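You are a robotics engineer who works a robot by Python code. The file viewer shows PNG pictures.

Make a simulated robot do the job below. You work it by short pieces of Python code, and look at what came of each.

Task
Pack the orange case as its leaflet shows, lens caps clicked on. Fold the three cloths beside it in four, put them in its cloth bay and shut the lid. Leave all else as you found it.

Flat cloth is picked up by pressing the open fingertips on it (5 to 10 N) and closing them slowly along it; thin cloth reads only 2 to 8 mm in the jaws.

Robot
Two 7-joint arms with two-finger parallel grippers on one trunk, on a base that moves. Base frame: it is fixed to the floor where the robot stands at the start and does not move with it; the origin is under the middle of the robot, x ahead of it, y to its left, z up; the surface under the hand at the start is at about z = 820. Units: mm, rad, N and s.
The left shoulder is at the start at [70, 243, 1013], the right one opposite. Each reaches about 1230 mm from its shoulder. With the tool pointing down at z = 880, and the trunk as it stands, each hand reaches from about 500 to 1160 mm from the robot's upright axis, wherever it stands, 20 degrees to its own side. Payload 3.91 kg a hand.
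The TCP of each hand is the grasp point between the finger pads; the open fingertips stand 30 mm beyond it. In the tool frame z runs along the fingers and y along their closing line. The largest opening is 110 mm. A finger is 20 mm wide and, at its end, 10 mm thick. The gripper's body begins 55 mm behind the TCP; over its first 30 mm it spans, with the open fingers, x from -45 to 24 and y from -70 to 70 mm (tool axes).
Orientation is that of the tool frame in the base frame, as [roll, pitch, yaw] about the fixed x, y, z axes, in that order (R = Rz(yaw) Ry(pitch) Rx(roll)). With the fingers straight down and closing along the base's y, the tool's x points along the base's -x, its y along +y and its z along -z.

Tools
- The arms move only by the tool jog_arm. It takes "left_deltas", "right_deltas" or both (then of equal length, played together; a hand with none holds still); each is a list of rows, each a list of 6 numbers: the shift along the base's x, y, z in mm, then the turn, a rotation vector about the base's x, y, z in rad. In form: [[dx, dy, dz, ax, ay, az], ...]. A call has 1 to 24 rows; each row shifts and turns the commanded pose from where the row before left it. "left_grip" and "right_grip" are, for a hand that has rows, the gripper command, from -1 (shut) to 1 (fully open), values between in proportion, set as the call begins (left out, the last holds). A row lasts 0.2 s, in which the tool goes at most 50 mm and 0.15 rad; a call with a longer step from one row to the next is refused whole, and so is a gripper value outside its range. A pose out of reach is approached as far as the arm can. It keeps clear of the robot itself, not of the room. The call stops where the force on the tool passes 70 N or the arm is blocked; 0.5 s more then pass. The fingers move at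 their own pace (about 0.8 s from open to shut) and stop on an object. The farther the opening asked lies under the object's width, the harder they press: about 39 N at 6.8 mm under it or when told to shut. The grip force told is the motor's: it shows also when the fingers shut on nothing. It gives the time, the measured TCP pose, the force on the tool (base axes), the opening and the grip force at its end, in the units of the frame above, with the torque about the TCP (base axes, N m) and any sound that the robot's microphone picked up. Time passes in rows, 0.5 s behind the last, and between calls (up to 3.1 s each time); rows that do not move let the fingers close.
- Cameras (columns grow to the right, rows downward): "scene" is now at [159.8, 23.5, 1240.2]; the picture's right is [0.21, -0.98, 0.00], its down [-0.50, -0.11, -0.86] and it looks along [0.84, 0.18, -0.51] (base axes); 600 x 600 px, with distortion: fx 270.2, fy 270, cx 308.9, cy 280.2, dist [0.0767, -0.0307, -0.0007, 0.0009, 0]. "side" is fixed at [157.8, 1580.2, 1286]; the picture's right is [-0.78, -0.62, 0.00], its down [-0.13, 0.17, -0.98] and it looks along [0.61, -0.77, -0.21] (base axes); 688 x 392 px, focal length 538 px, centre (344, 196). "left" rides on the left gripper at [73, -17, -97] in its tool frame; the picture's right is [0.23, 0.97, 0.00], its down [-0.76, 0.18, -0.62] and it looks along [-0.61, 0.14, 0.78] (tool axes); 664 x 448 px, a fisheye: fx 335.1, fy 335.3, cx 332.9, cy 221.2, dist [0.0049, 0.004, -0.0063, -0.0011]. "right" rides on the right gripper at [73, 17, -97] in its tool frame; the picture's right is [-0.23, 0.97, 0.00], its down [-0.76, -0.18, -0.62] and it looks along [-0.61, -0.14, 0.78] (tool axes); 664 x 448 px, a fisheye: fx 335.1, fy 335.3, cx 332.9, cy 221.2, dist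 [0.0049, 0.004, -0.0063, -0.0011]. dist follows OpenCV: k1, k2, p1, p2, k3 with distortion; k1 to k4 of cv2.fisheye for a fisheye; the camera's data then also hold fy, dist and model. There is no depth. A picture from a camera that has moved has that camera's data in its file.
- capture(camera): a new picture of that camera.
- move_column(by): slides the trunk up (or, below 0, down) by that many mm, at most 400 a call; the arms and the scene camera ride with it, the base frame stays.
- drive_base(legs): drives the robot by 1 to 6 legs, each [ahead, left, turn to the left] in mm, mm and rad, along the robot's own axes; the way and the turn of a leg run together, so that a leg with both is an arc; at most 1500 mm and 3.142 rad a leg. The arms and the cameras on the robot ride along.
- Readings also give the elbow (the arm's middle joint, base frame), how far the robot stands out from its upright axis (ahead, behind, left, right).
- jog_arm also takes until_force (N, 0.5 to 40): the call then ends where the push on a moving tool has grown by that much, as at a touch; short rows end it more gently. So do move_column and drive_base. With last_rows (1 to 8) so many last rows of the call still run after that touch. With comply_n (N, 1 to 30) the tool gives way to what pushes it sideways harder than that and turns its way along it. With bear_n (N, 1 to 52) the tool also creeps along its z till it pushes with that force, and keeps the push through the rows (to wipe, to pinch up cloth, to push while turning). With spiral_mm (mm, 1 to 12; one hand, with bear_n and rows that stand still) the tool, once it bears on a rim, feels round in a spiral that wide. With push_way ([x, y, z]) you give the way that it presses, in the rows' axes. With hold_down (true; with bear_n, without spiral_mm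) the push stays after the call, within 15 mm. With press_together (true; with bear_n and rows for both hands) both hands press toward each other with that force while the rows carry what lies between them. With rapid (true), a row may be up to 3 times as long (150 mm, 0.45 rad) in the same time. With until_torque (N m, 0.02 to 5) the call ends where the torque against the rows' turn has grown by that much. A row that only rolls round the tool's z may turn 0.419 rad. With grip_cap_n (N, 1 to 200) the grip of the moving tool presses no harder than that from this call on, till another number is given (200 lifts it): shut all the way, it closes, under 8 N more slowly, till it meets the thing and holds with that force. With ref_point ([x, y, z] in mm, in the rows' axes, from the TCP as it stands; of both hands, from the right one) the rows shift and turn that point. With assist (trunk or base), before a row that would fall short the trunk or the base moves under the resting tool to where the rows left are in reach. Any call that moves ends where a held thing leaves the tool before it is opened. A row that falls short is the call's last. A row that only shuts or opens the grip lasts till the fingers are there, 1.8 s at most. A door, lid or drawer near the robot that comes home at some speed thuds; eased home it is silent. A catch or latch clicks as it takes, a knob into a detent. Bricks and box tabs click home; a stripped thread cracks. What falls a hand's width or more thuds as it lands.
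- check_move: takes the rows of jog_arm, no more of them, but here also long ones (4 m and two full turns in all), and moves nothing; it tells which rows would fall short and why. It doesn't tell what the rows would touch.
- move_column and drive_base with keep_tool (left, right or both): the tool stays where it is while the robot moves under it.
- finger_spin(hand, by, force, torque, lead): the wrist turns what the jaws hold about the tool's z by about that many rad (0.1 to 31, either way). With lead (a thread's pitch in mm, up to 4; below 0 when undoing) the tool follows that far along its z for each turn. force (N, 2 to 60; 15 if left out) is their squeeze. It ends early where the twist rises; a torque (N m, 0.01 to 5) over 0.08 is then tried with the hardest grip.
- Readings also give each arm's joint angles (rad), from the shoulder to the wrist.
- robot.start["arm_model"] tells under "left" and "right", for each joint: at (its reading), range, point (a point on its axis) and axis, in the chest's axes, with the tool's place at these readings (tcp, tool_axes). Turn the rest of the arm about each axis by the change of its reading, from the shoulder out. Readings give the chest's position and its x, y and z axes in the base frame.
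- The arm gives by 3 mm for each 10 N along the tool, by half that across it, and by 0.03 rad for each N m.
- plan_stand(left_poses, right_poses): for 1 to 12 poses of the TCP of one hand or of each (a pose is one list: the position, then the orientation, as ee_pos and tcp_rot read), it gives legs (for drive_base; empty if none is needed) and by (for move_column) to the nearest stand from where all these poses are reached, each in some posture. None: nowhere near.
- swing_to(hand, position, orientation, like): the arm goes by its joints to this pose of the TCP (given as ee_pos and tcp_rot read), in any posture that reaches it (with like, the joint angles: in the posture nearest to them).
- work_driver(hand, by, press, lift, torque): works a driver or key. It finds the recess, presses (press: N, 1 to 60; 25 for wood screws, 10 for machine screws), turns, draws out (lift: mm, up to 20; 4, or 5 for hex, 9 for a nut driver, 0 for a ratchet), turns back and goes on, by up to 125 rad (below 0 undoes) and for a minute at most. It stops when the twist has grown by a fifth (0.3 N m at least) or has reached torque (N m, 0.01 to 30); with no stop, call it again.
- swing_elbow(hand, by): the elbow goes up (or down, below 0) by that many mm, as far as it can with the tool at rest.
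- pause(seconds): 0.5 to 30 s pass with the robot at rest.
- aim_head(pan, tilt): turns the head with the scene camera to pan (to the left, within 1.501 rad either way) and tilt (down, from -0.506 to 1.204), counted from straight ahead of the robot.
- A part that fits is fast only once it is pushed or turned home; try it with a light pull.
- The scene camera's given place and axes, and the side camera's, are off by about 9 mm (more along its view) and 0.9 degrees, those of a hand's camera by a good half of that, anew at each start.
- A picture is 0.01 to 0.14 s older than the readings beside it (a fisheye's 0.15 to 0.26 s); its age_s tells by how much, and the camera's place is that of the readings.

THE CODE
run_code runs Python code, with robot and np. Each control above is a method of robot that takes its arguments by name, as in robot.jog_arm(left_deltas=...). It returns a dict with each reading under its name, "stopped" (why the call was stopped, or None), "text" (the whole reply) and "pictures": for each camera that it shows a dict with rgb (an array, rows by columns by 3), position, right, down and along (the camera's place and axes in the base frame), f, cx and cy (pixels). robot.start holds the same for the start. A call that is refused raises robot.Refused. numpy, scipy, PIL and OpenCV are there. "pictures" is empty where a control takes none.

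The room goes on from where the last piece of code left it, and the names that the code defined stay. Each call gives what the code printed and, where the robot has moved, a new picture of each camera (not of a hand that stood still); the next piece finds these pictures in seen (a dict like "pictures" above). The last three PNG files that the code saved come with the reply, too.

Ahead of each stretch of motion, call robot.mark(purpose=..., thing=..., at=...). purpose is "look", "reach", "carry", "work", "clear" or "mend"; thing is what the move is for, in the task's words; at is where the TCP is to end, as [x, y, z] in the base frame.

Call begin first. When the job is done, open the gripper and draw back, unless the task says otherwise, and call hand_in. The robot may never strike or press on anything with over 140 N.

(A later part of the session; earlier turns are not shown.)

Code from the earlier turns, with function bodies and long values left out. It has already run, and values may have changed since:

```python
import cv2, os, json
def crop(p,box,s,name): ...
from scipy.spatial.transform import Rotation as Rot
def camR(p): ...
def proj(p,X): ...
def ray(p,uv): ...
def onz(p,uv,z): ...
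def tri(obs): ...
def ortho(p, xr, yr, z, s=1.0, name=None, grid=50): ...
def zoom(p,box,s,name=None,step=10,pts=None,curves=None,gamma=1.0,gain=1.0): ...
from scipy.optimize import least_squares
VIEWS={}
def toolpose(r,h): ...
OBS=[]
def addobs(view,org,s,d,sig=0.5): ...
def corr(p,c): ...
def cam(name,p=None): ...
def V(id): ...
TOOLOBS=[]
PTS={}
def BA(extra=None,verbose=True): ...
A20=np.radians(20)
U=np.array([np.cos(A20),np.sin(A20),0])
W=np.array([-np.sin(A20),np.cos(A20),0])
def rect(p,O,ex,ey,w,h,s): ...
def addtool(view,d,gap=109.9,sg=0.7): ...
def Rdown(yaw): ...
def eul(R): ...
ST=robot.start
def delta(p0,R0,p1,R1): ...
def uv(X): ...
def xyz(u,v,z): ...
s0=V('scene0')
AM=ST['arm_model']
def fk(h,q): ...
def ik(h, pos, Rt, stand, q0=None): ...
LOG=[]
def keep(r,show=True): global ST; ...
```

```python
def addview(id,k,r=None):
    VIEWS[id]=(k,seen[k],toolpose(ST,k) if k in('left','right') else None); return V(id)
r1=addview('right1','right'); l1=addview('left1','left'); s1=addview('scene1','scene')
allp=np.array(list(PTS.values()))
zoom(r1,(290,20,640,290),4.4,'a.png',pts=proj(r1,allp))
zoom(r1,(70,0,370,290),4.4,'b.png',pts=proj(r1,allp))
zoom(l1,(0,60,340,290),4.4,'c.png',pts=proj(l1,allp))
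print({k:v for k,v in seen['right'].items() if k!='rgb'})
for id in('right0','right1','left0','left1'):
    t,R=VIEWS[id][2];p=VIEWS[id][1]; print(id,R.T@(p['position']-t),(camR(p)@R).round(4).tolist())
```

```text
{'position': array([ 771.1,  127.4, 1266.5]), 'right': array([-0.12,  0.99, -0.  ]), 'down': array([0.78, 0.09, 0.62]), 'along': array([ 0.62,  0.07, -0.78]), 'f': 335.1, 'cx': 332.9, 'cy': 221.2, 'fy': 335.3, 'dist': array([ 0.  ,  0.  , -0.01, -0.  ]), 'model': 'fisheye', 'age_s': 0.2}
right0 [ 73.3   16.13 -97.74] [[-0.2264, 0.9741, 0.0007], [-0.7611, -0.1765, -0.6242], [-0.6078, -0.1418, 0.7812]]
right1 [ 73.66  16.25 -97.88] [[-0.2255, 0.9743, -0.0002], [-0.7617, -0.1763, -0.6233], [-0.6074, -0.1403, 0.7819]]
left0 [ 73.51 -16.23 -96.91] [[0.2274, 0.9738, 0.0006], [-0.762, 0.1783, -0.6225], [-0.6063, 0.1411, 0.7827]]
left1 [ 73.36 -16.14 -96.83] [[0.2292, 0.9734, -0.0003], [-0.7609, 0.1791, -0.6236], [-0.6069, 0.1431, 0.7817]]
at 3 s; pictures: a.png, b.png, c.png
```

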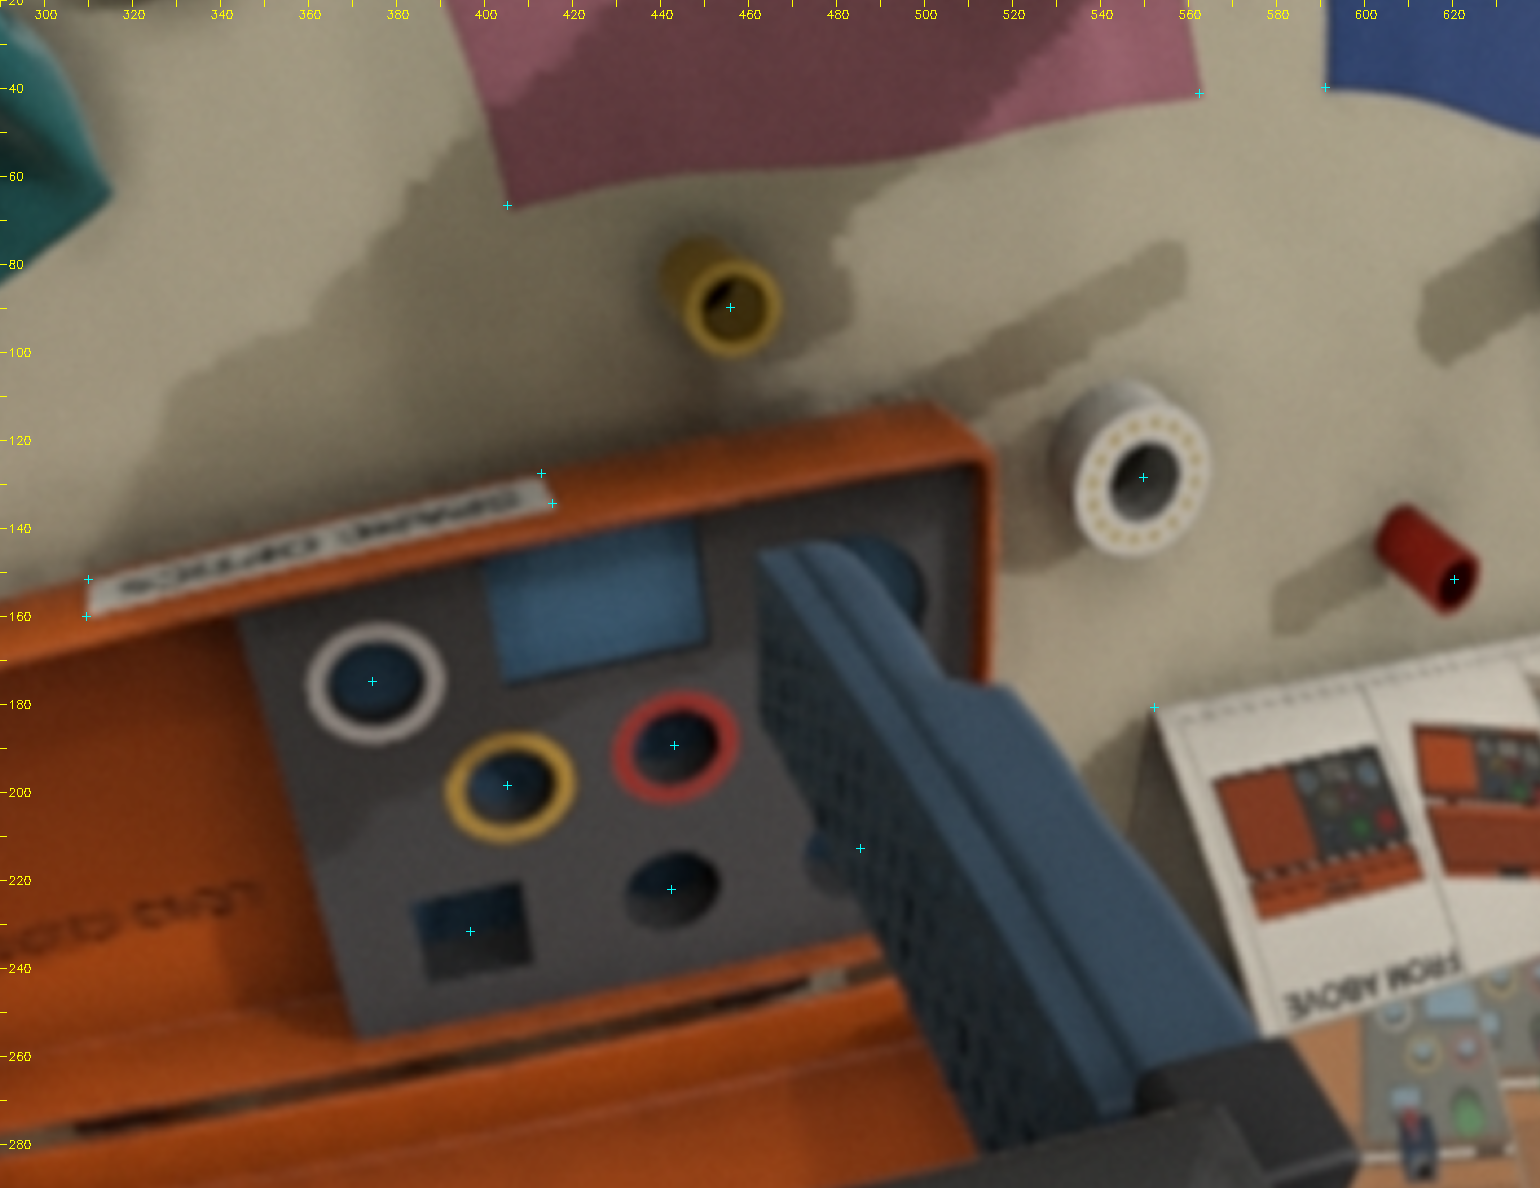

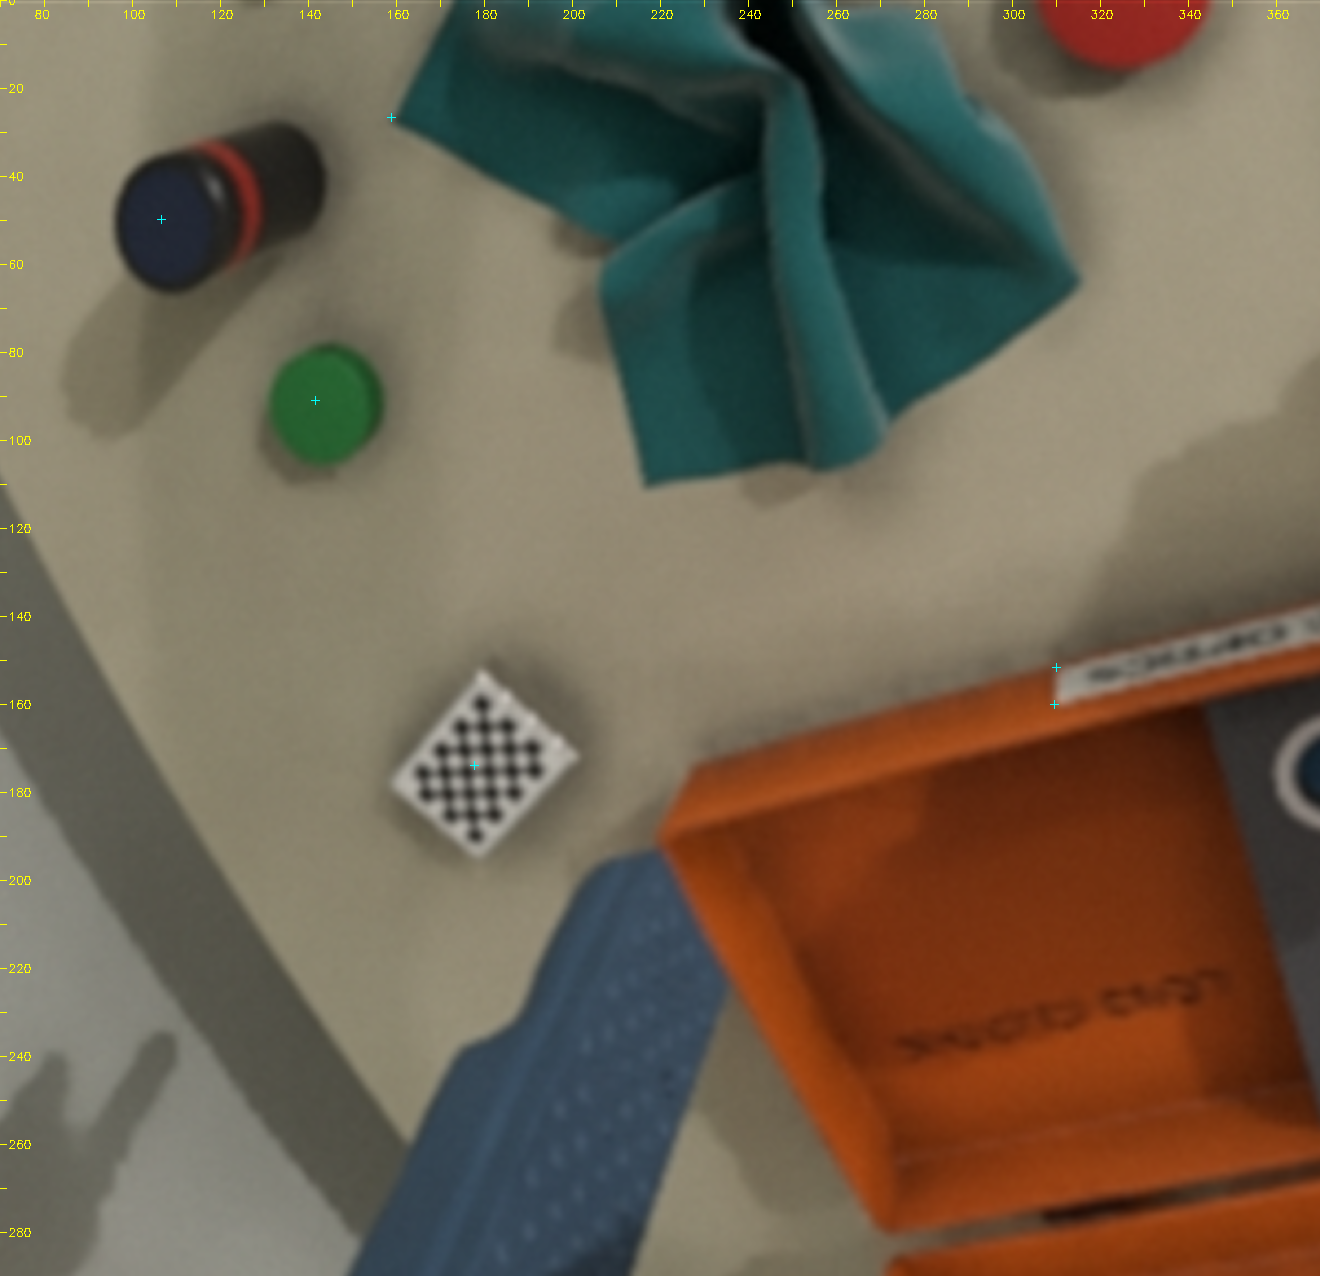

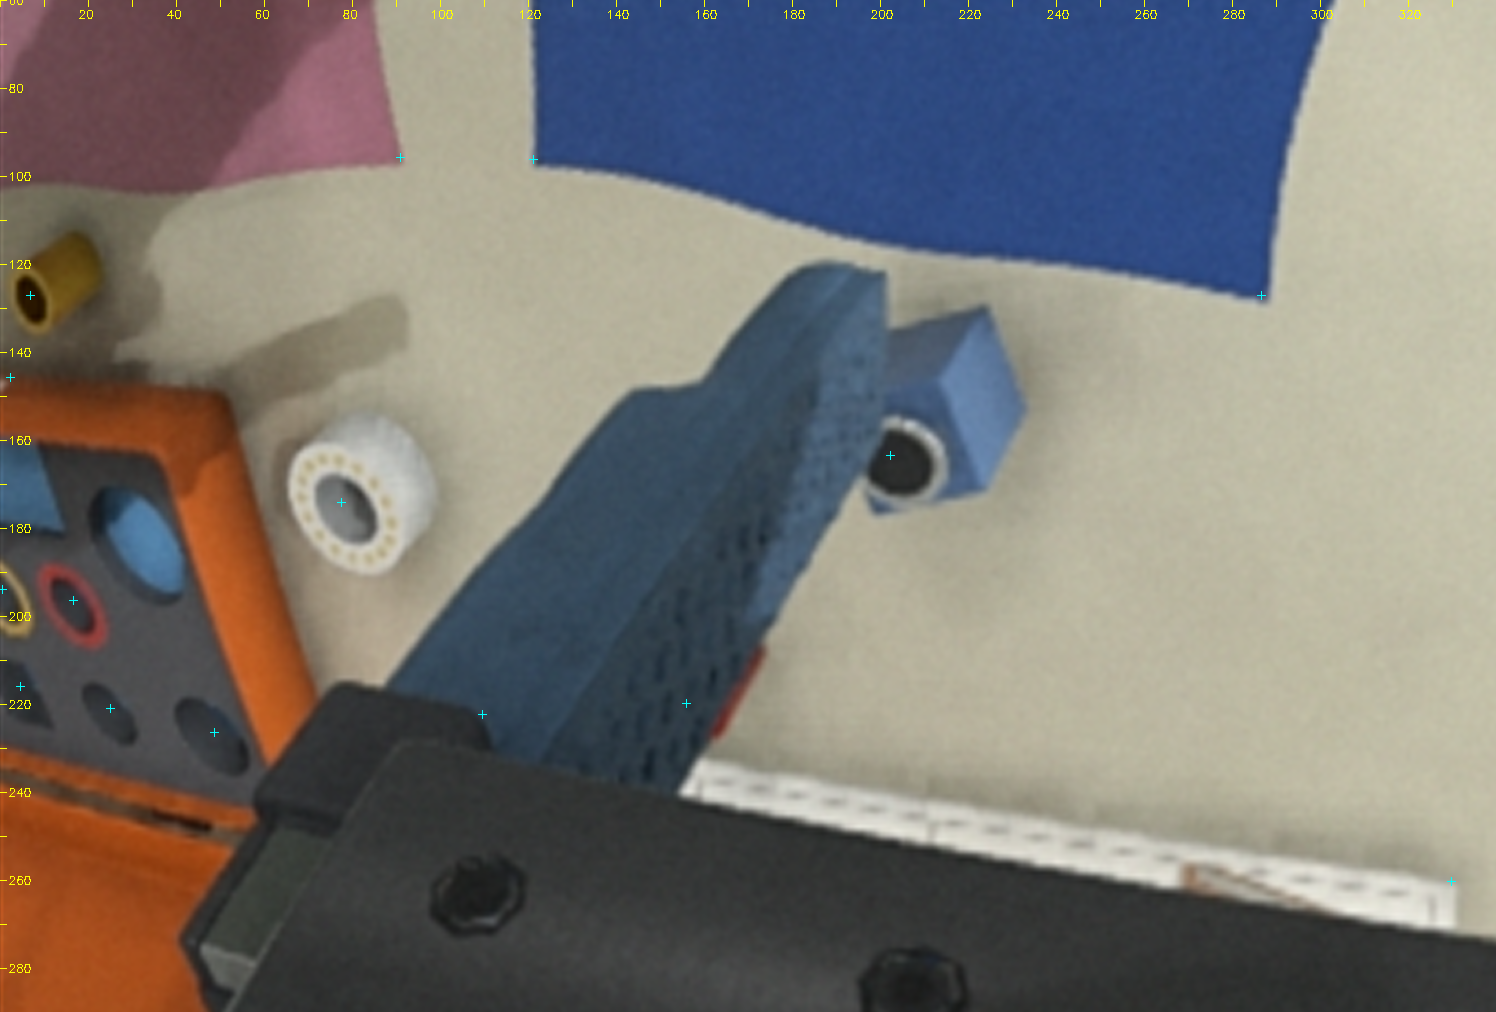

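```python
def samp(p,X):
    q=proj(p,X).astype(np.float32)
    return cv2.remap(p['rgb'].astype(np.float32),q[...,0],q[...,1],cv2.INTER_CUBIC)
from scipy.ndimage import gaussian_filter1d
def fitcirc(p,c,r,band=3,ang=None,fixr=False,it=3,sign=0,ret=False):
    c=np.array(c,float).copy()
    th=np.radians(np.arange(0,360,4) if ang is None else np.asarray(ang,float))
    d=np.stack([np.cos(th),np.sin(th),0*th],-1)
    for k in range(it):
        rr=np.arange(r-band-2,r+band+2,0.1)
        I=samp(p,c+d[:,None,:]*rr[None,:,None])
        G=gaussian_filter1d(I,4,axis=1,order=1)
        g=np.linalg.norm(G,axis=2) if sign==0 else sign*G.sum(2)
        g[:,:20]=-1;g[:,-20:]=-1
        j=g.argmax(1); w=g.max(1); ok=(j>20)&(j<len(rr)-21)&(w>0.25*np.median(w))
        E=(c+d*rr[j][:,None])[ok,:2]
        f=lambda x: np.linalg.norm(E-x[:2],axis=1)-(r if fixr else x[2])
        s=least_squares(f,[c[0],c[1],r],loss='cauchy',f_scale=0.3)
        c[:2]=s.x[:2]; r=r if fixr else s.x[2]; band=max(band*0.7,1.2)
    res=np.median(abs(s.fun))
    return (c,r,res,ok.mean())
def circ(c,r,n=60):
    th=np.linspace(0,2*np.pi,n,endpoint=False); return np.array(c)+r*np.stack([np.cos(th),np.sin(th),0*th],-1)
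def setobs(view,n,q,sig=0.4):
    global OBS
    OBS[:]=[o for o in OBS if not(o[0]==view and o[1]==n)]; OBS.append((view,n,np.array(q,float),sig))
addobs('right1',(290,20),4.4,dict(pFR=(508,211),pFL=(1200,98),bFR=(1326,91),redT=(1457,579),lfBR=(1154,711),labTR=(88,616),labTL=(554,505),labBL=(543,476),labBR=(91,582),hS=(472,932)))
addobs('right1',(70,0),4.4,dict(tealA=(394,121),rlensT=(165,224),gcapT=(321,405),targ=(480,767)))
addobs('left1',(0,60),4.4,dict(pFL=(401,164),bFR=(535,166),bFL=(1268,303),yelT=(31,301),ringT=(345,509),hR=(73,606),hL2=(109,715),hL1=(211,737),blockT=(900,463),lfBL=(1455,884)))
for v,n,r in[('right1','hW',14.5),('right1','hY',14.5),('right1','hR',14.5),('right1','hL2',17),('right1','yelT',10),('right1','ringT',14),('right0','hW',14.5),('right0','hY',14.5),('right0','hR',14.5),('right0','hL2',17),('right0','hL1',21),('left1','hL1',21),('left1','hL2',17),('right0','rcapT',25),('right0','gcapT',20),('right0','rlensT',20),('right0','greyT',10),('left0','ringT',14),('left0','ringT',27),('right1','ringT',27),('right1','yelT',13.5)]:
    c,rr,res,ok=fitcirc(V(v),PTS[n],r,3); print(v,n,c,round(rr,2),round(res,2),round(ok,2),c-PTS[n])
    if res<0.4 and r not in(27,13.5): setobs(v,n,proj(V(v),c),0.35)
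BA()
for n,X in PTS.items(): print(n,np.round(X,1),'uv',round(X@U),round(X@W))
```

```text
right1 hW [998.58 209.36 855.37] 15.89 0.31 1.0 [1.1  1.25 0.  ]
right1 hY [1031.93  263.09  855.34] 15.61 0.33 1.0 [0.72 1.39 0.  ]
right1 hR [1007.94  316.63  855.27] 15.18 0.3 1.0 [0.8  0.95 0.  ]
right1 hL2 [1068.71  335.26  855.04] 18.06 0.43 1.0 [1.03 0.67 0.  ]
right1 yelT [857.47 292.79 851.81] 10.36 0.22 1.0 [0.41 1.55 0.  ]
right1 ringT [880.5  464.92 844.22] 14.85 0.35 1.0 [1.66 1.33 0.  ]
right0 hW [998.16 207.26 855.37] 15.3 0.36 0.97 [ 0.68 -0.85  0.  ]
right0 hY [1031.16  261.43  855.34] 15.3 0.44 0.92 [-0.06 -0.27  0.  ]
right0 hR [1006.93  315.09  855.27] 14.59 0.53 0.88 [-0.22 -0.58  0.  ]
right0 hL2 [1068.51  334.99  855.04] 17.17 0.54 0.87 [0.83 0.4  0.  ]
right0 hL1 [1040.72  404.09  854.79] 21.56 0.48 0.84 [0.88 0.4  0.  ]
left1 hL1 [1044.48  402.01  854.79] 22.97 0.34 0.92 [ 4.64 -1.68  0.  ]
left1 hL2 [1071.08  331.45  855.04] 16.53 0.25 0.59 [ 3.41 -3.15  0.  ]
right0 rcapT [768.24 110.97 829.62] 23.78 0.31 0.97 [0.83 0.28 0.  ]
right0 gcapT [ 906.   -142.26  829.21] 20.26 0.34 0.87 [ 1.87 -0.53  0.  ]
right0 rlensT [ 828.48 -158.8   881.89] 21.58 0.29 0.88 [-0.52 -0.04  0.  ]
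right0 greyT [ 729.44 -128.59  844.55] 10.32 0.21 1.0 [0.74 0.11 0.  ]
left0 ringT [879.36 464.24 844.22] 15.16 0.34 1.0 [0.52 0.65 0.  ]
left0 ringT [879.09 464.12 844.22] 28.68 0.28 0.86 [0.25 0.52 0.  ]
right1 ringT [880.25 464.78 844.22] 29.03 0.34 0.99 [1.41 1.19 0.  ]
right1 yelT [857.46 292.78 851.81] 10.36 0.22 1.0 [0.4  1.55 0.  ]
scene [-4.9  1.8 -5.2] [-0.65 -0.17  0.45]
right [-1.5 -5.2 -0.1] [ 0.28 -0.34 -0.32]
left [ 2.5  4.4 -0. ] [-0.56  0.46  0.41]
side [-7.2 -1.2  1.5] [ 0.3   0.21 -0.33]
rms 0.3222260922823526
  res right0 tabNR [-3.4 -0.7]
bFL [651.4 744.3 819.7] uv 867 477
bFR [724.  506.7 819.1] uv 854 229
bNL [410.4 674.4 819.6] uv 616 493
bNR [482.9 435.1 818.9] uv 603 244
blockT [724.5 667.9 876.8] uv 909 380
gcapT [ 906.1 -142.2  826.4] uv 803 -444
glensT [666.   71.6 864.7] uv 650 -160
greyT [ 729.  -128.5  842.4] uv 641 -370
hL1 [1041.   404.5  853.3] uv 1117 24
hL2 [1068.2  334.5  853.1] uv 1118 -51
hR [1008.7  317.   852.8] uv 1056 -47
hS [1098.1  265.1  852. ] uv 1123 -126
hW [999.4 209.  852.5] uv 1011 -145
hY [1032.5  263.   852.9] uv 1060 -106
labBL [928.5 253.9 828.6] uv 959 -79
labBR [987.1 114.6 826.1] uv 967 -230
labTL [929.  252.7 851.5] uv 959 -80
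labTR [987.2 115.2 850.6] uv 967 -229
lfBL [828.5 925.2 822.2] uv 1095 586
lfBR [976.1 534.2 822.2] uv 1100 168
lidTL [1106.   477.6 1069.2] uv 1203 71
lidTR [1273.6   77.7 1069.2] uv 1223 -363
pFL [746.7 453.7 818.2] uv 857 171
pFR [847.1 227.4 817.9] uv 874 -76
pNL [515.9 354.7 819. ] uv 606 157
pNR [617.2 127.5 818.4] uv 624 -91
rcapT [768.  112.  827.7] uv 760 -157
redT [874.2 628.7 858.3] uv 1037 292
ringT [880.6 465.9 842. ] uv 987 137
rlensT [ 829.  -159.   879.7] uv 725 -433
tabNR [ 765.9 -369.2  817.5] uv 593 -609
targ [1041.8  -94.6  830.2] uv 947 -445
tealA [ 811.7 -110.3  819.3] uv 725 -381
yelT [857.6 293.2 849.7] uv 906 -18
at 3 s; pictures: none, as the robot has not moved
```

```python
from scipy.spatial.transform import Slerp
def pose(h): return toolpose(ST,h)
def gcmd(mm): return float(np.clip(mm/55.-1,-1,1))
def dense(p0,R0,wps,blend=60):
    ps=[np.array(p0,float)];Rs=[R0]
    for w in wps:
        if isinstance(w,tuple): ps.append(np.array(w[0],float));Rs.append(w[1])
        else: ps.append(np.array(w,float));Rs.append(None)
    L=np.array([max(np.linalg.norm(b-a),1e-3) for a,b in zip(ps[:-1],ps[1:])]);S=np.r_[0,np.cumsum(L)]
    if Rs[-1] is None: Rs[-1]=[r for r in Rs if r is not None][-1]
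    kn=[i for i,r in enumerate(Rs) if r is not None]
    sl=Slerp(S[kn],Rot.from_matrix([Rs[i] for i in kn]))
    s=np.linspace(0,S[-1],600); Pp=np.stack([np.interp(s,S,[p[k] for p in ps]) for k in range(3)],-1)
    for i in range(1,len(ps)-1):
        b=min(blend,L[i-1]*(0.5 if i>1 else 0.7),L[i]*(0.5 if i<len(ps)-2 else 0.7))
        m=abs(s-S[i])<b; t=((s[m]-S[i]+b)/(2*b))[:,None]
        a=ps[i]+(ps[i-1]-ps[i])/L[i-1]*b; c=ps[i]+(ps[i+1]-ps[i])/L[i]*b
        Pp[m]=(1-t)**2*a+2*t*(1-t)*ps[i]+t*t*c
    return Pp,sl(np.clip(s,0,S[-1]))
def cost(Pp,RR,step,astep):
    d=np.maximum(np.linalg.norm(np.diff(Pp,axis=0),axis=1)/step,(RR[1:]*RR[:-1].inv()).magnitude()/astep)
    return np.r_[0,np.cumsum(d+1e-9)]
def profile(n):
    w=np.ones(n)
    if n>=3: w[0]=.55;w[-1]=.45
    if n>=6: w[0]=.4;w[1]=.8;w[-1]=.3;w[-2]=.7
    return w
def nrows(C):
    n=1
    while profile(n).sum()<C[-1]: n+=1
    return n
def mkrows(Pp,RR,C,n):
    w=profile(n); t=np.r_[0,np.cumsum(w)]/w.sum()*C[-1]
    ii=np.interp(t,C,np.arange(len(C)))
    p=np.stack([np.interp(ii,np.arange(len(C)),Pp[:,k]) for k in range(3)],-1)
    R=Slerp(np.arange(len(C)),RR)(ii)
    return np.hstack([np.diff(p,axis=0),(R[1:]*R[:-1].inv()).as_rotvec()]).tolist()
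def brief(r,hs):
    for h in hs:
        p,R=toolpose(r,h)
        print(h,'uv',uv(p).round(1),'xyz',p,'rot',np.degrees(Rot.from_matrix(R@np.diag([-1.,1,-1])).as_euler('xyz')).round(2),'gap',r[h+'_finger_gap'],'gF',r[h+'_gripper_force'],'F',r[h+'_ft_force'],'T',r[h+'_torque'],'elbow',uv(r[h+'_elbow']).round(),'q',r[h+'_joint angles'])
    known=('clock','left_','right_','trunk','robot x','stands','chest','head')
    print('t',r['clock'],'stopped:',r['stopped'],'|',[l for l in r['text'].split('\n') if not l.startswith(known)])
def plan(left=None,right=None,step=42,astep=0.13,blend=60,pre=0,post=0,n=None):
    D={h:dense(*pose(h),w,blend) for h,w in(('left',left),('right',right)) if w is not None}
    C={h:cost(*D[h],step,astep) for h in D}
    n=n or max(nrows(c) for c in C.values())
    return {h+'_deltas':[[0]*6]*pre+mkrows(*D[h],C[h],n)+[[0]*6]*post for h in D}
def go(left=None,right=None,lg=None,rg=None,step=42,astep=0.13,blend=60,pre=0,post=0,n=None,check=True,**kw):
    a=plan(left,right,step,astep,blend,pre,post,n); hs=[k[:-7] for k in a]
    N=len(list(a.values())[0])
    if check and N<=24:
        t=robot.check_move(**a)['text']
        if 'every row is in reach' not in t: raise RuntimeError(t)
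    if lg is not None: kw['left_grip']=gcmd(lg)
    if rg is not None: kw['right_grip']=gcmd(rg)
    for i in range(0,N,24):
        r=keep(robot.jog_arm(**{k:v[i:i+24] for k,v in a.items()},**kw),False)
        if r['stopped']: break
    brief(r,hs); return r
def grip(h,mm,rows=1,**kw):
    r=keep(robot.jog_arm(**{h+'_deltas':[[0]*6]*rows,h+'_grip':gcmd(mm)},**kw),False); brief(r,[h]); return r
def mark(purpose,thing,at): robot.mark(purpose=purpose,thing=thing,at=[float(round(a,1)) for a in at])
def atz(X,z): return np.array([X[0],X[1],z],float)
YC=np.radians(22.7); RC=Rdown(YC)
g=PTS['glensT']
mark('reach','small lens with the green band',atz(g,881))
go(right=[atz(g,1010)+U*15,(atz(g,935),RC)],rg=60)
```

```text
right uv [ 650.4 -160.4  936.1] xyz [666.   71.7 936.1] rot [ 0.03 -0.11 22.72] gap 59.8 gF 0.0 F [0.0, 0.0, 0.1] T [0.0, 0.01, 0.0] elbow [ 516. -646. 1111.] q [1.869, 0.963, -1.616, 2.358, -1.319, 1.588, -1.799]
t 6.2 stopped: None | ["right joints allow a turn about the tool's z of: [4.887, -1.222]"]
at 6 s; pictures: scene, right, side
```

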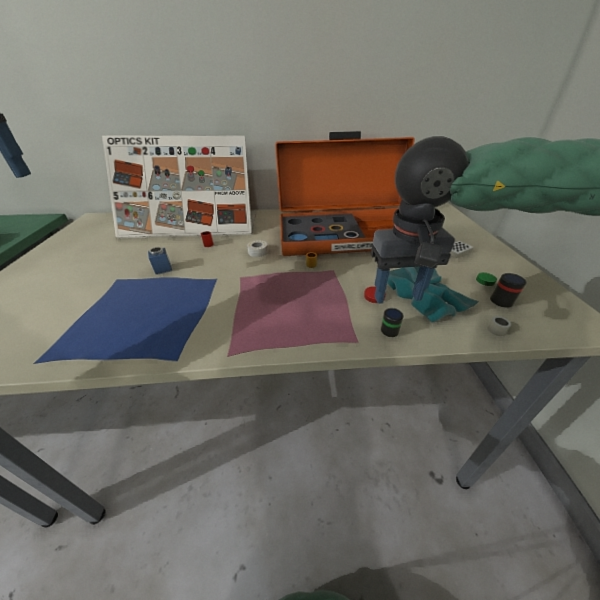

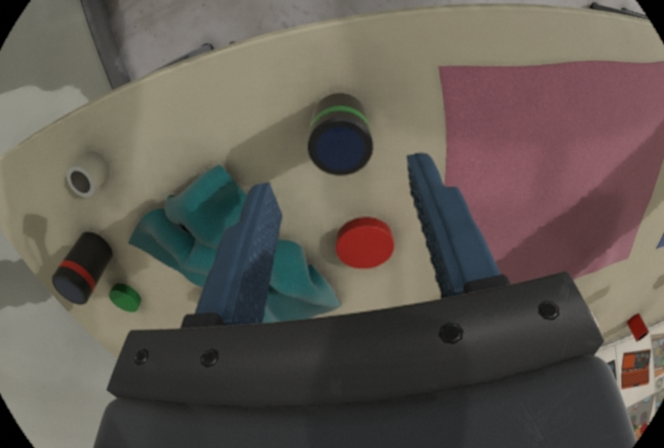

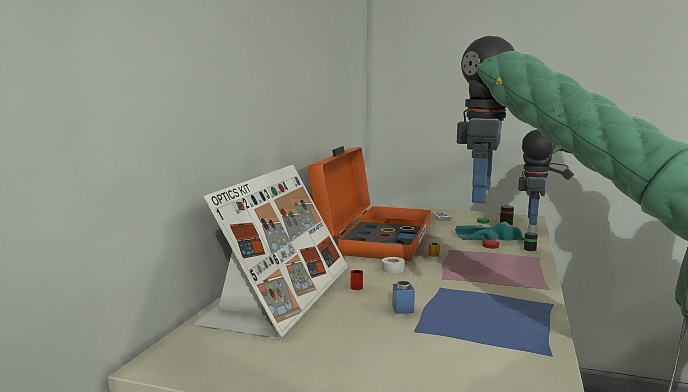

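```python
r2=addview('right2','right')
allp=np.array(list(PTS.values()))
g=PTS['glensT']
zoom(r2,(230,50,470,290),5.5,'a.png',pts=proj(r2,allp),gamma=0.7)
zoom(r2,(30,130,280,340),5,'b.png',pts=proj(r2,allp),gamma=0.8)
```

```text
at 6 s; pictures: a.png, b.png
```

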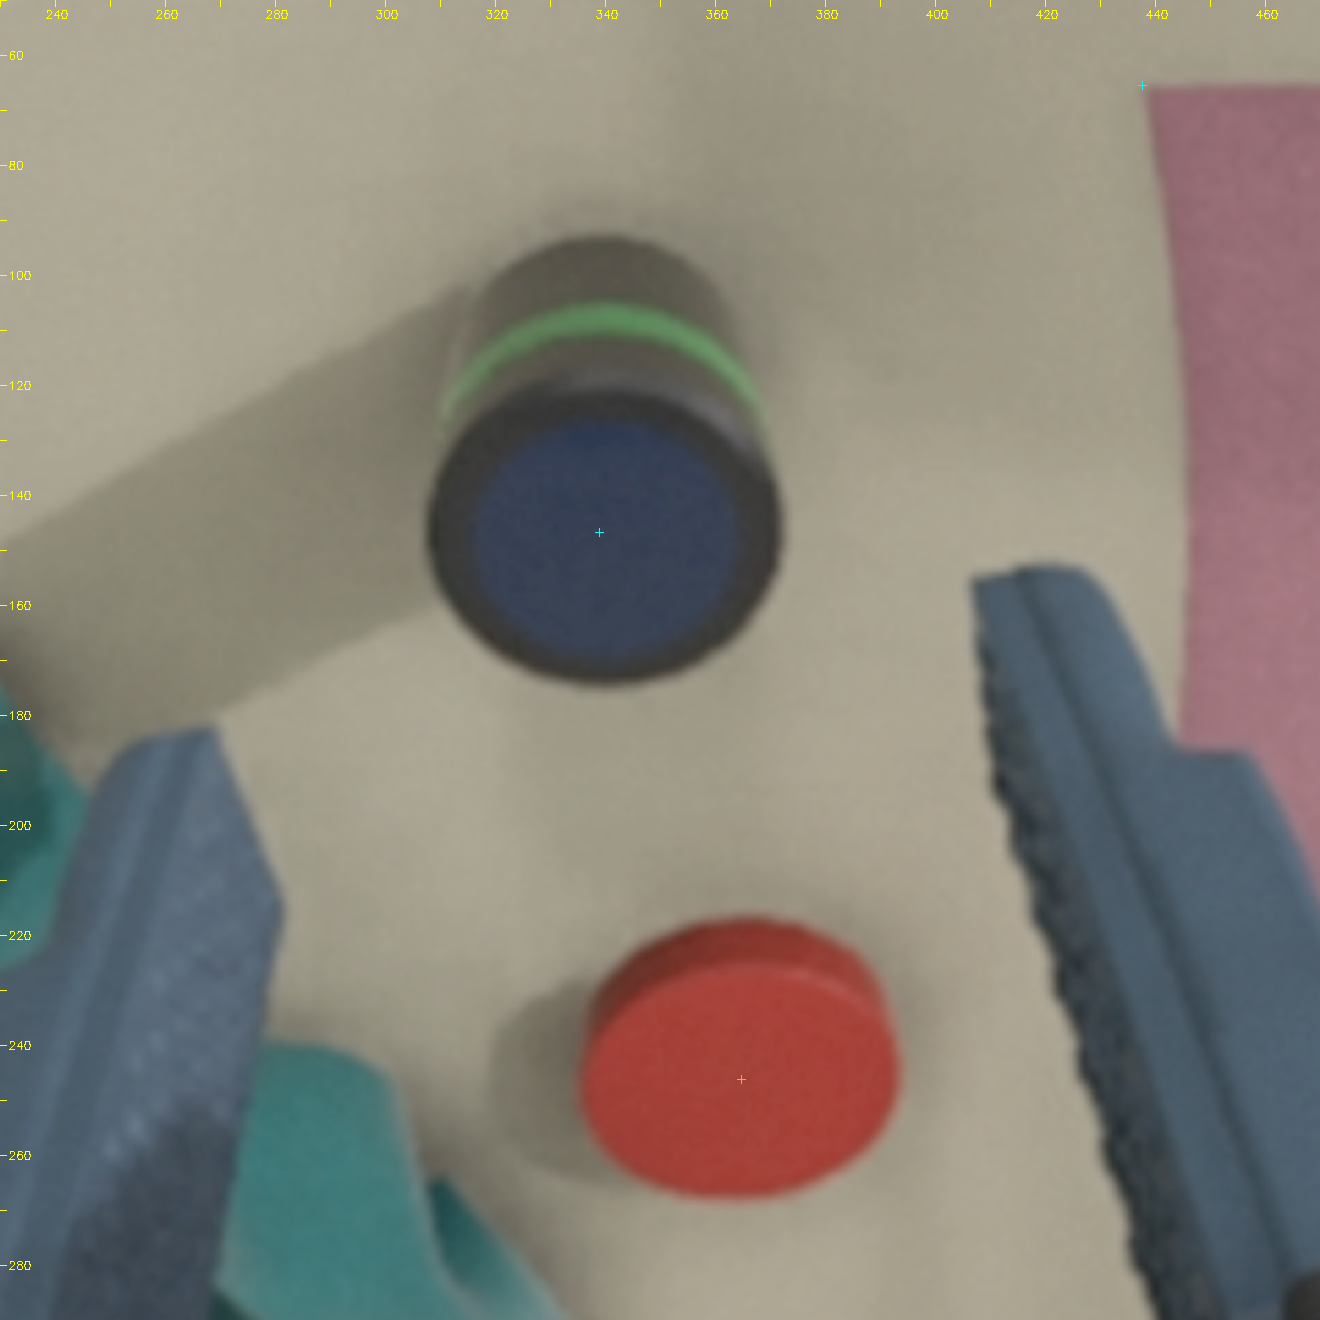

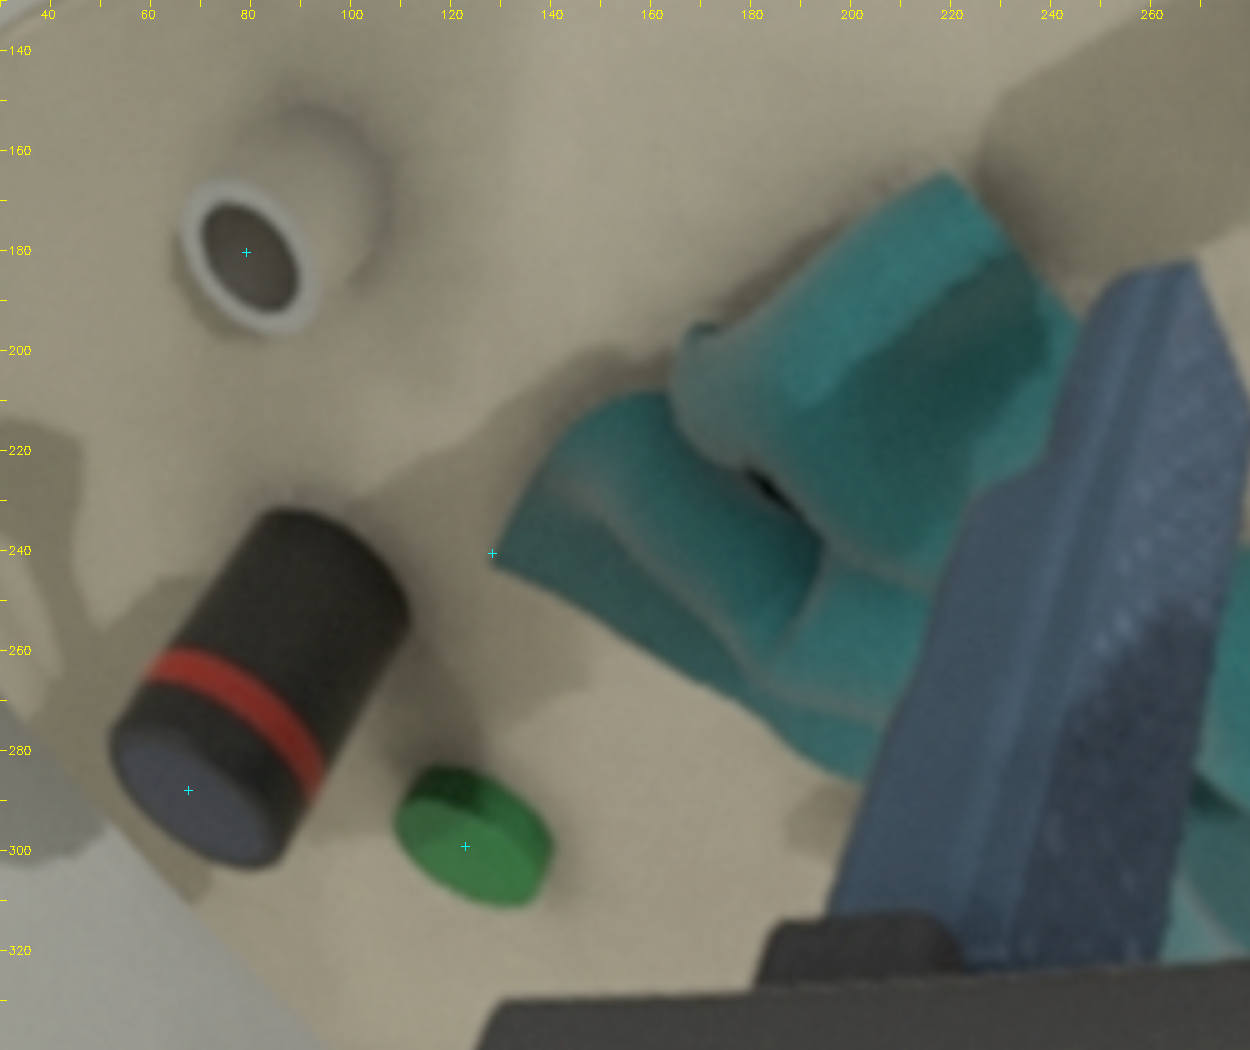

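```python
addobs('right2',(230,50),5.5,dict(pNR=(1145,86)))
addobs('right2',(30,130),5,dict(tealA=(488,563),rlensT=(193,797),gcapT=(468,850)))
addtool('right2',{(1,-1):(230+217/5.5,50+727/5.5),(-1,-1):(230+287/5.5,50+912/5.5),(1,1):(230+971/5.5,50+579/5.5)},gap=59.8)
for n,r in[('glensT',13),('rcapT',24),('greyT',10.3)]:
    c,rr,res,ok=fitcirc(V('right2'),PTS[n],r,2); print(n,c,rr,res,ok); setobs('right2',n,proj(V('right2'),c),0.35)
BA()
for n in'glensT rcapT greyT gcapT rlensT pNR pFR tealA hL2 hL1 hS'.split(): print(n,PTS[n])
g=PTS['glensT']; r2=V('right2')
print(fitcirc(r2,g,17.5,2,ang=np.arange(-90,130,4)))
for z in(816,817,818,819): print(z,fitcirc(r2,atz(g,z),16.5,2.5,ang=np.arange(135,265,3),fixr=True))
zoom(r2,(290,80,390,190),10,'a.png',gamma=0.6,curves=[proj(r2,circ(g,17.5)),proj(r2,circ(atz(g,817.5),16.5))])
zoom(V('side0'),(490,195,550,260),14,'b.png',gamma=0.7)
```

```text
glensT [667.15  72.44 864.72] 13.163228564554135 0.09963554354612114 1.0
rcapT [769.78 112.48 827.67] 24.263205681027227 0.18744234130083726 0.9666666666666667
greyT [ 730.31 -128.32  842.42] 10.555572869489064 0.1051425900723979 1.0
scene [-4.9  2.2 -4.4] [-0.55 -0.2   0.42]
right [-1.9 -5.6  0.1] [ 0.11 -0.23 -0.28]
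left [ 2.6  4.  -0.3] [-0.73  0.47  0.37]
side [-6.3 -1.1  1.5] [ 0.34  0.14 -0.23]
rms 0.35625491339039383
  res right0 tabNR [-3.3 -0.6]
  res right2 tool [-1.7  1. ]
glensT [667.11  72.37 865.32]
rcapT [769.18 112.33 828.68]
greyT [ 730.52 -128.08  842.24]
gcapT [ 907.59 -141.56  826.52]
rlensT [ 830.42 -158.41  879.67]
pNR [617.76 127.86 818.72]
pFR [848.08 227.89 818.45]
tealA [ 812.69 -109.74  820.86]
hL2 [1069.12  335.19  854.27]
hL1 [1041.82  405.15  854.51]
hS [1098.89  265.73  853.24]
(array([666.11,  72.17, 865.32]), np.float64(17.71880946798068), np.float64(0.011400774581296957), np.float64(1.0))
816 (array([666.28,  72.36, 816.  ]), 16.5, np.float64(0.20148667986504698), np.float64(0.9545454545454546))
817 (array([665.99,  72.27, 817.  ]), 16.5, np.float64(0.19851634961515074), np.float64(0.9545454545454546))
818 (array([665.7 ,  72.22, 818.  ]), 16.5, np.float64(0.18311383389093727), np.float64(0.9545454545454546))
819 (array([665.42,  72.15, 819.  ]), 16.5, np.float64(0.1753203628188711), np.float64(0.9545454545454546))
at 6 s; pictures: a.png, b.png
```

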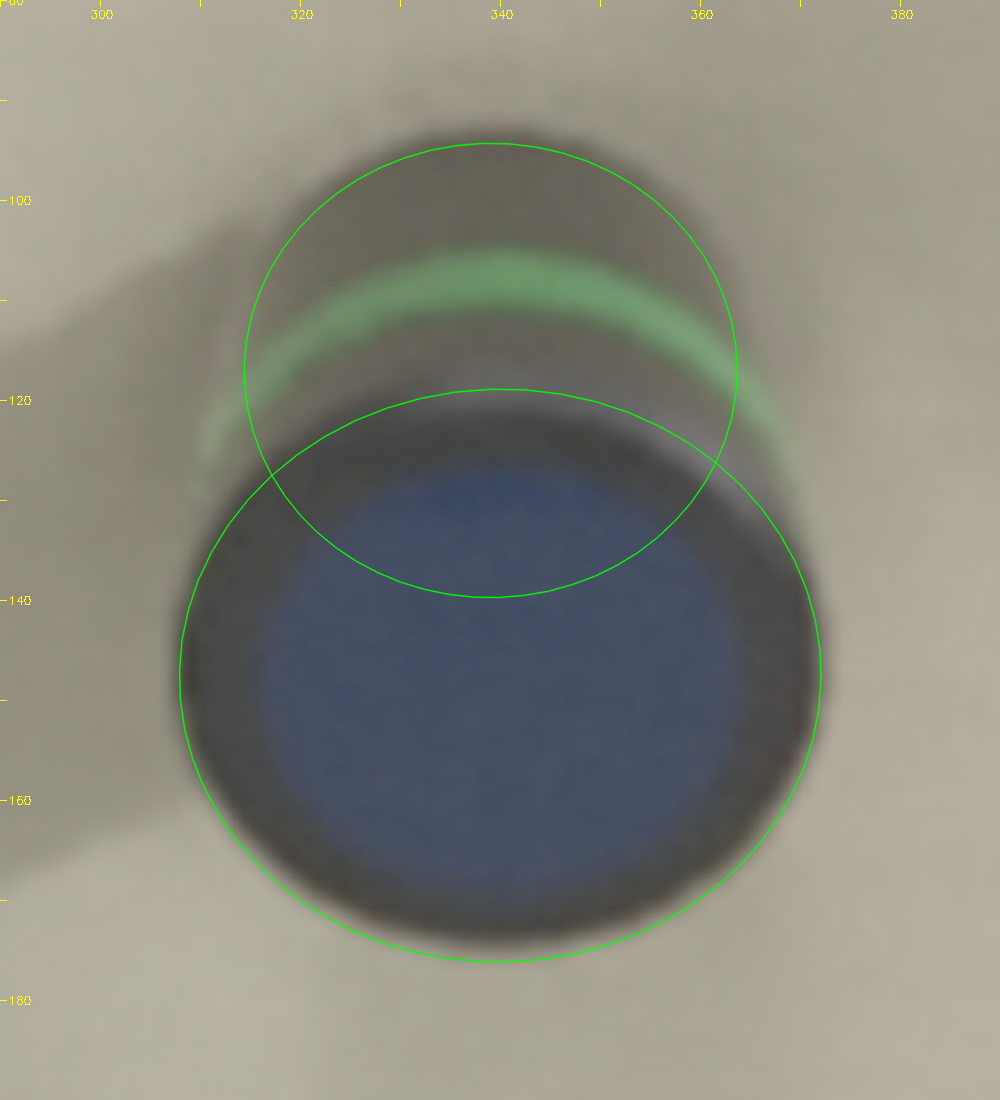

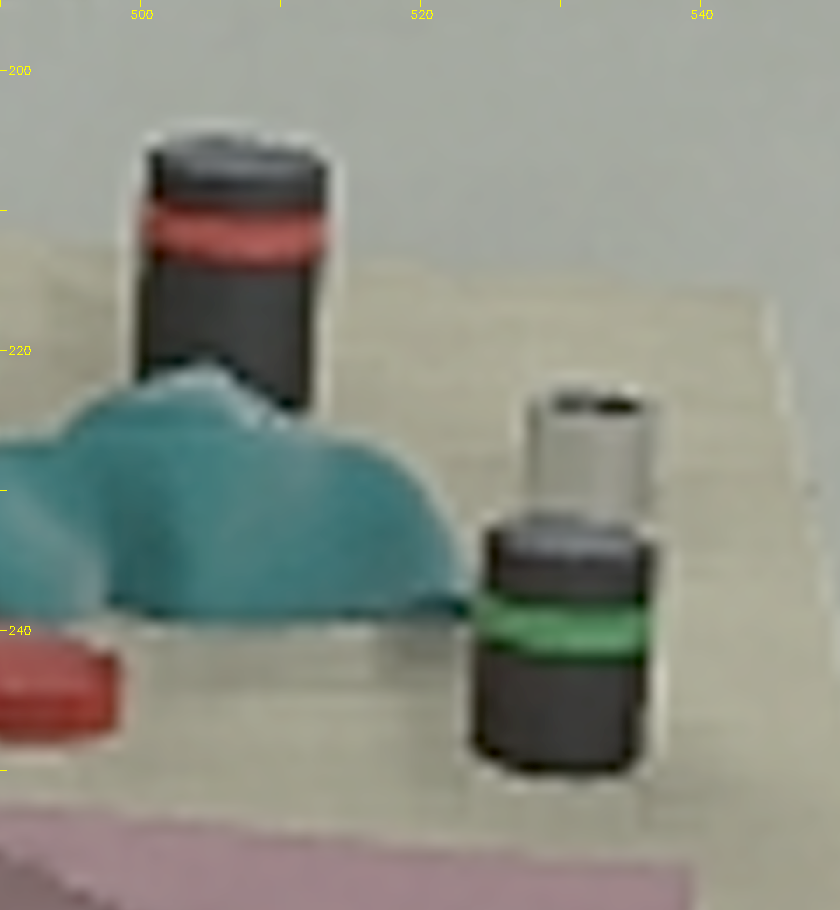

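```python
g=np.array([666.8,72.35,865.3])
go(right=[(atz(g,883),RC)],step=25)
grip('right',0,grip_cap_n=25)
```

```text
right uv [ 650.7 -159.7  883.7] xyz [666.1  72.5 883.7] rot [-0.09  0.11 22.72] gap 59.8 gF 0.1 F [-0.3, -0.2, 0.2] T [0.01, -0.03, 0.0] elbow [ 522. -647. 1088.] q [1.803, 0.963, -1.67, 2.377, -1.419, 1.539, -1.787]
t 7.4 stopped: None | ["right joints allow a turn about the tool's z of: [4.887, -1.222]"]
right uv [ 651.2 -160.2  883.4] xyz [666.7  72.2 883.4] rot [ 0.02  0.29 22.72] gap 35.0 gF 22.5 F [-0.3, 0.5, 0.3] T [-0.01, -0.03, -0.01] elbow [ 522. -647. 1087.] q [1.801, 0.965, -1.67, 2.375, -1.415, 1.539, -1.791]
t 8.8 stopped: None | ["right joints allow a turn about the tool's z of: [4.887, -1.222]"]
at 9 s; pictures: scene, right, side
```

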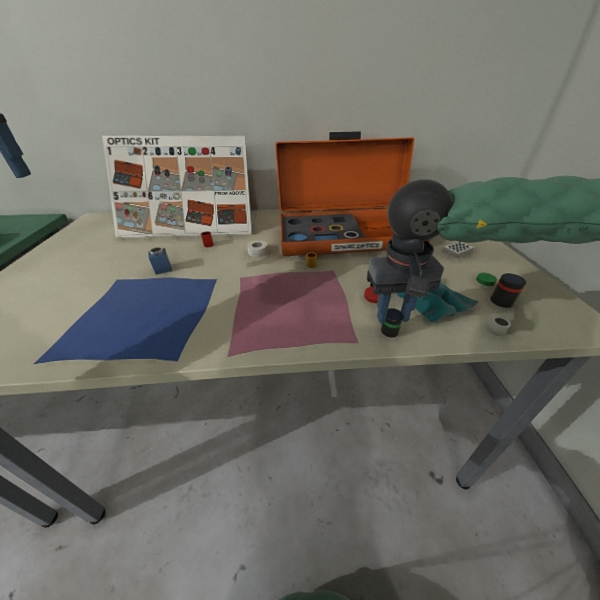

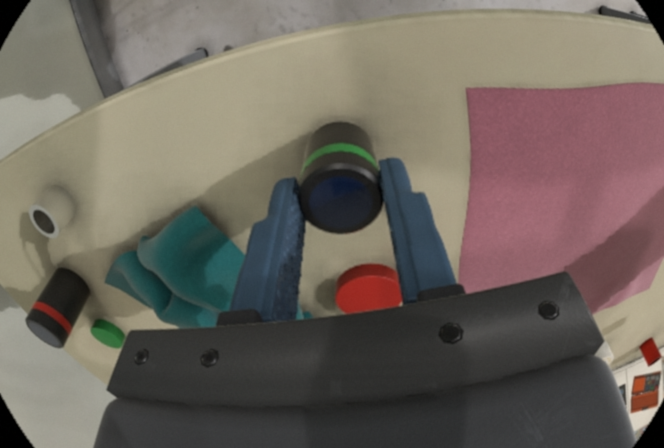

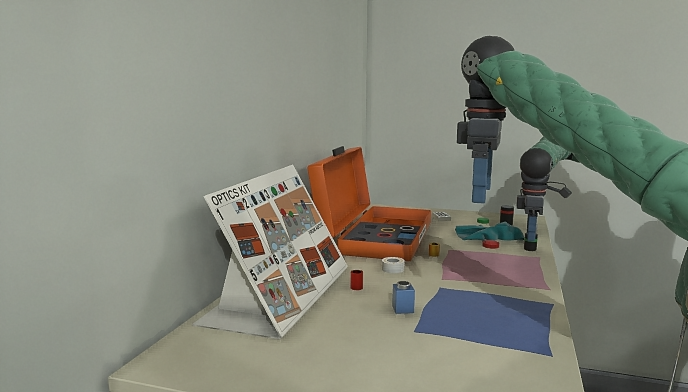

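```python
r3=addview('right3','right')
c,rr,res,ok=fitcirc(r3,PTS['glensT'],13.1,2); print(c,rr,res,ok)
p,R=pose('right'); print('in tool',R.T@(c-p))
t=PTS['hL2']
mark('carry','small lens with the green band',atz(t,888))
go(right=[atz(p,965),atz(t,965)-U*40,(atz(t,942),RC)])
```

```text
[666.9   71.87 865.32] 13.048887274560933 0.09557233852290192 1.0
in tool [-0.15 -0.39 18.08]
right uv [1119.7  -50.5  942. ] xyz [1069.5  335.5  942. ] rot [-0.09 -0.11 22.67] gap 35.0 gF 22.6 F [-0.3, -0.2, -1.0] T [0.02, -0.04, 0.01] elbow [ 711. -356. 1105.] q [1.752, 0.314, -1.656, 1.044, -1.414, 1.623, -2.466]
t 12.4 stopped: None | ["right joints allow a turn about the tool's z of: [5.585, -0.524]"]
at 12 s; pictures: scene, right, side
```

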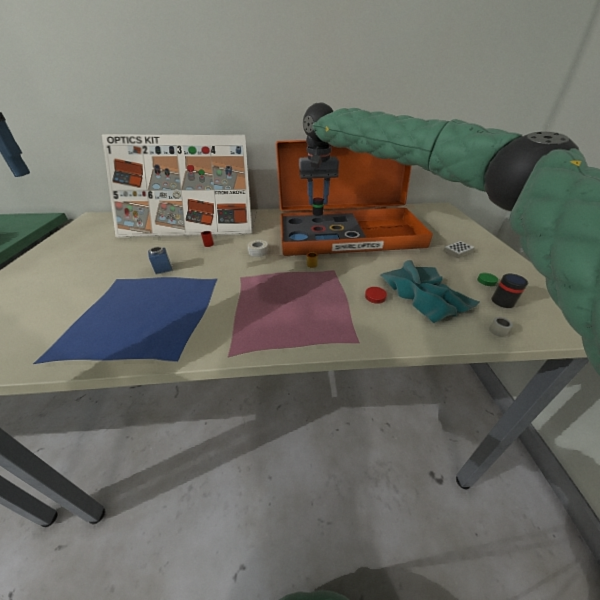

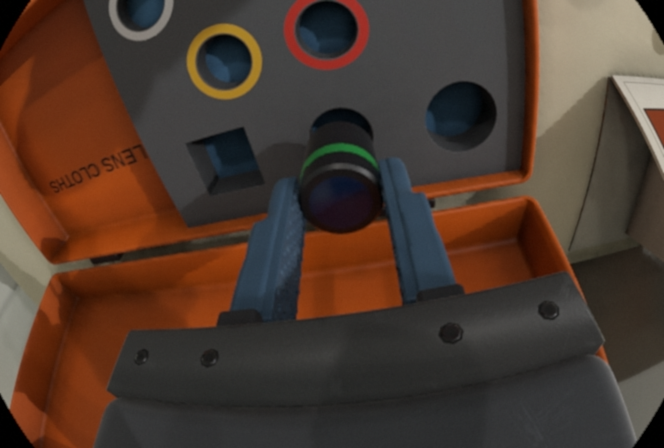

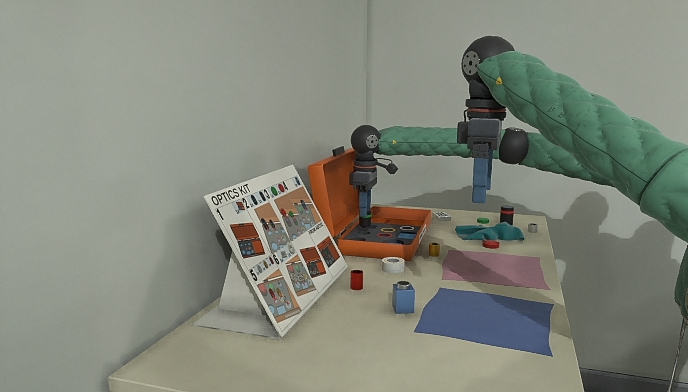

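```python
r4=addview('right4','right')
allp=np.array(list(PTS.values()))
for n,r,ang in[('hR',15.5,None),('hR',21.5,None),('hY',15.5,None),('hY',21.5,None),('hL1',22.5,None),('hL2',18.5,np.arange(150,255,3))]:
    print(n,fitcirc(r4,PTS[n],r,2.5,ang=ang),PTS[n])
p,R=pose('right'); c=fitcirc(r4,p+R@[0,0,18.1],13.1,2)[0]; print('in tool',R.T@(c-p))
zoom(r4,(170,0,520,240),4.4,'a.png',pts=proj(r4,allp),gamma=0.6)
```

```text
hR (array([1010.81,  317.78,  853.77]), np.float64(16.329193097837045), np.float64(0.17555758234323093), np.float64(0.9777777777777777)) [1009.44  317.59  853.77]
hR (array([1010.64,  317.91,  853.77]), np.float64(22.156428490301412), np.float64(0.021008448992875017), np.float64(0.7777777777777778)) [1009.44  317.59  853.77]
hY (array([1035.01,  264.19,  853.91]), np.float64(16.45543554109829), np.float64(0.06785513934402942), np.float64(1.0)) [1033.27  263.53  853.91]
hY (array([1034.9 ,  264.23,  853.91]), np.float64(22.135197284526456), np.float64(0.02163646278868825), np.float64(1.0)) [1033.27  263.53  853.91]
hL1 (array([1043.47,  404.75,  854.51]), np.float64(22.710917169777602), np.float64(0.08066959706246557), np.float64(1.0)) [1041.82  405.15  854.51]
hL2 (array([1071.52,  336.68,  854.27]), np.float64(18.737169945463307), np.float64(0.047669648168515266), np.float64(1.0)) [1069.12  335.19  854.27]
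in tool [-0.29 -0.26 18.1 ]
at 12 s; pictures: a.png
```

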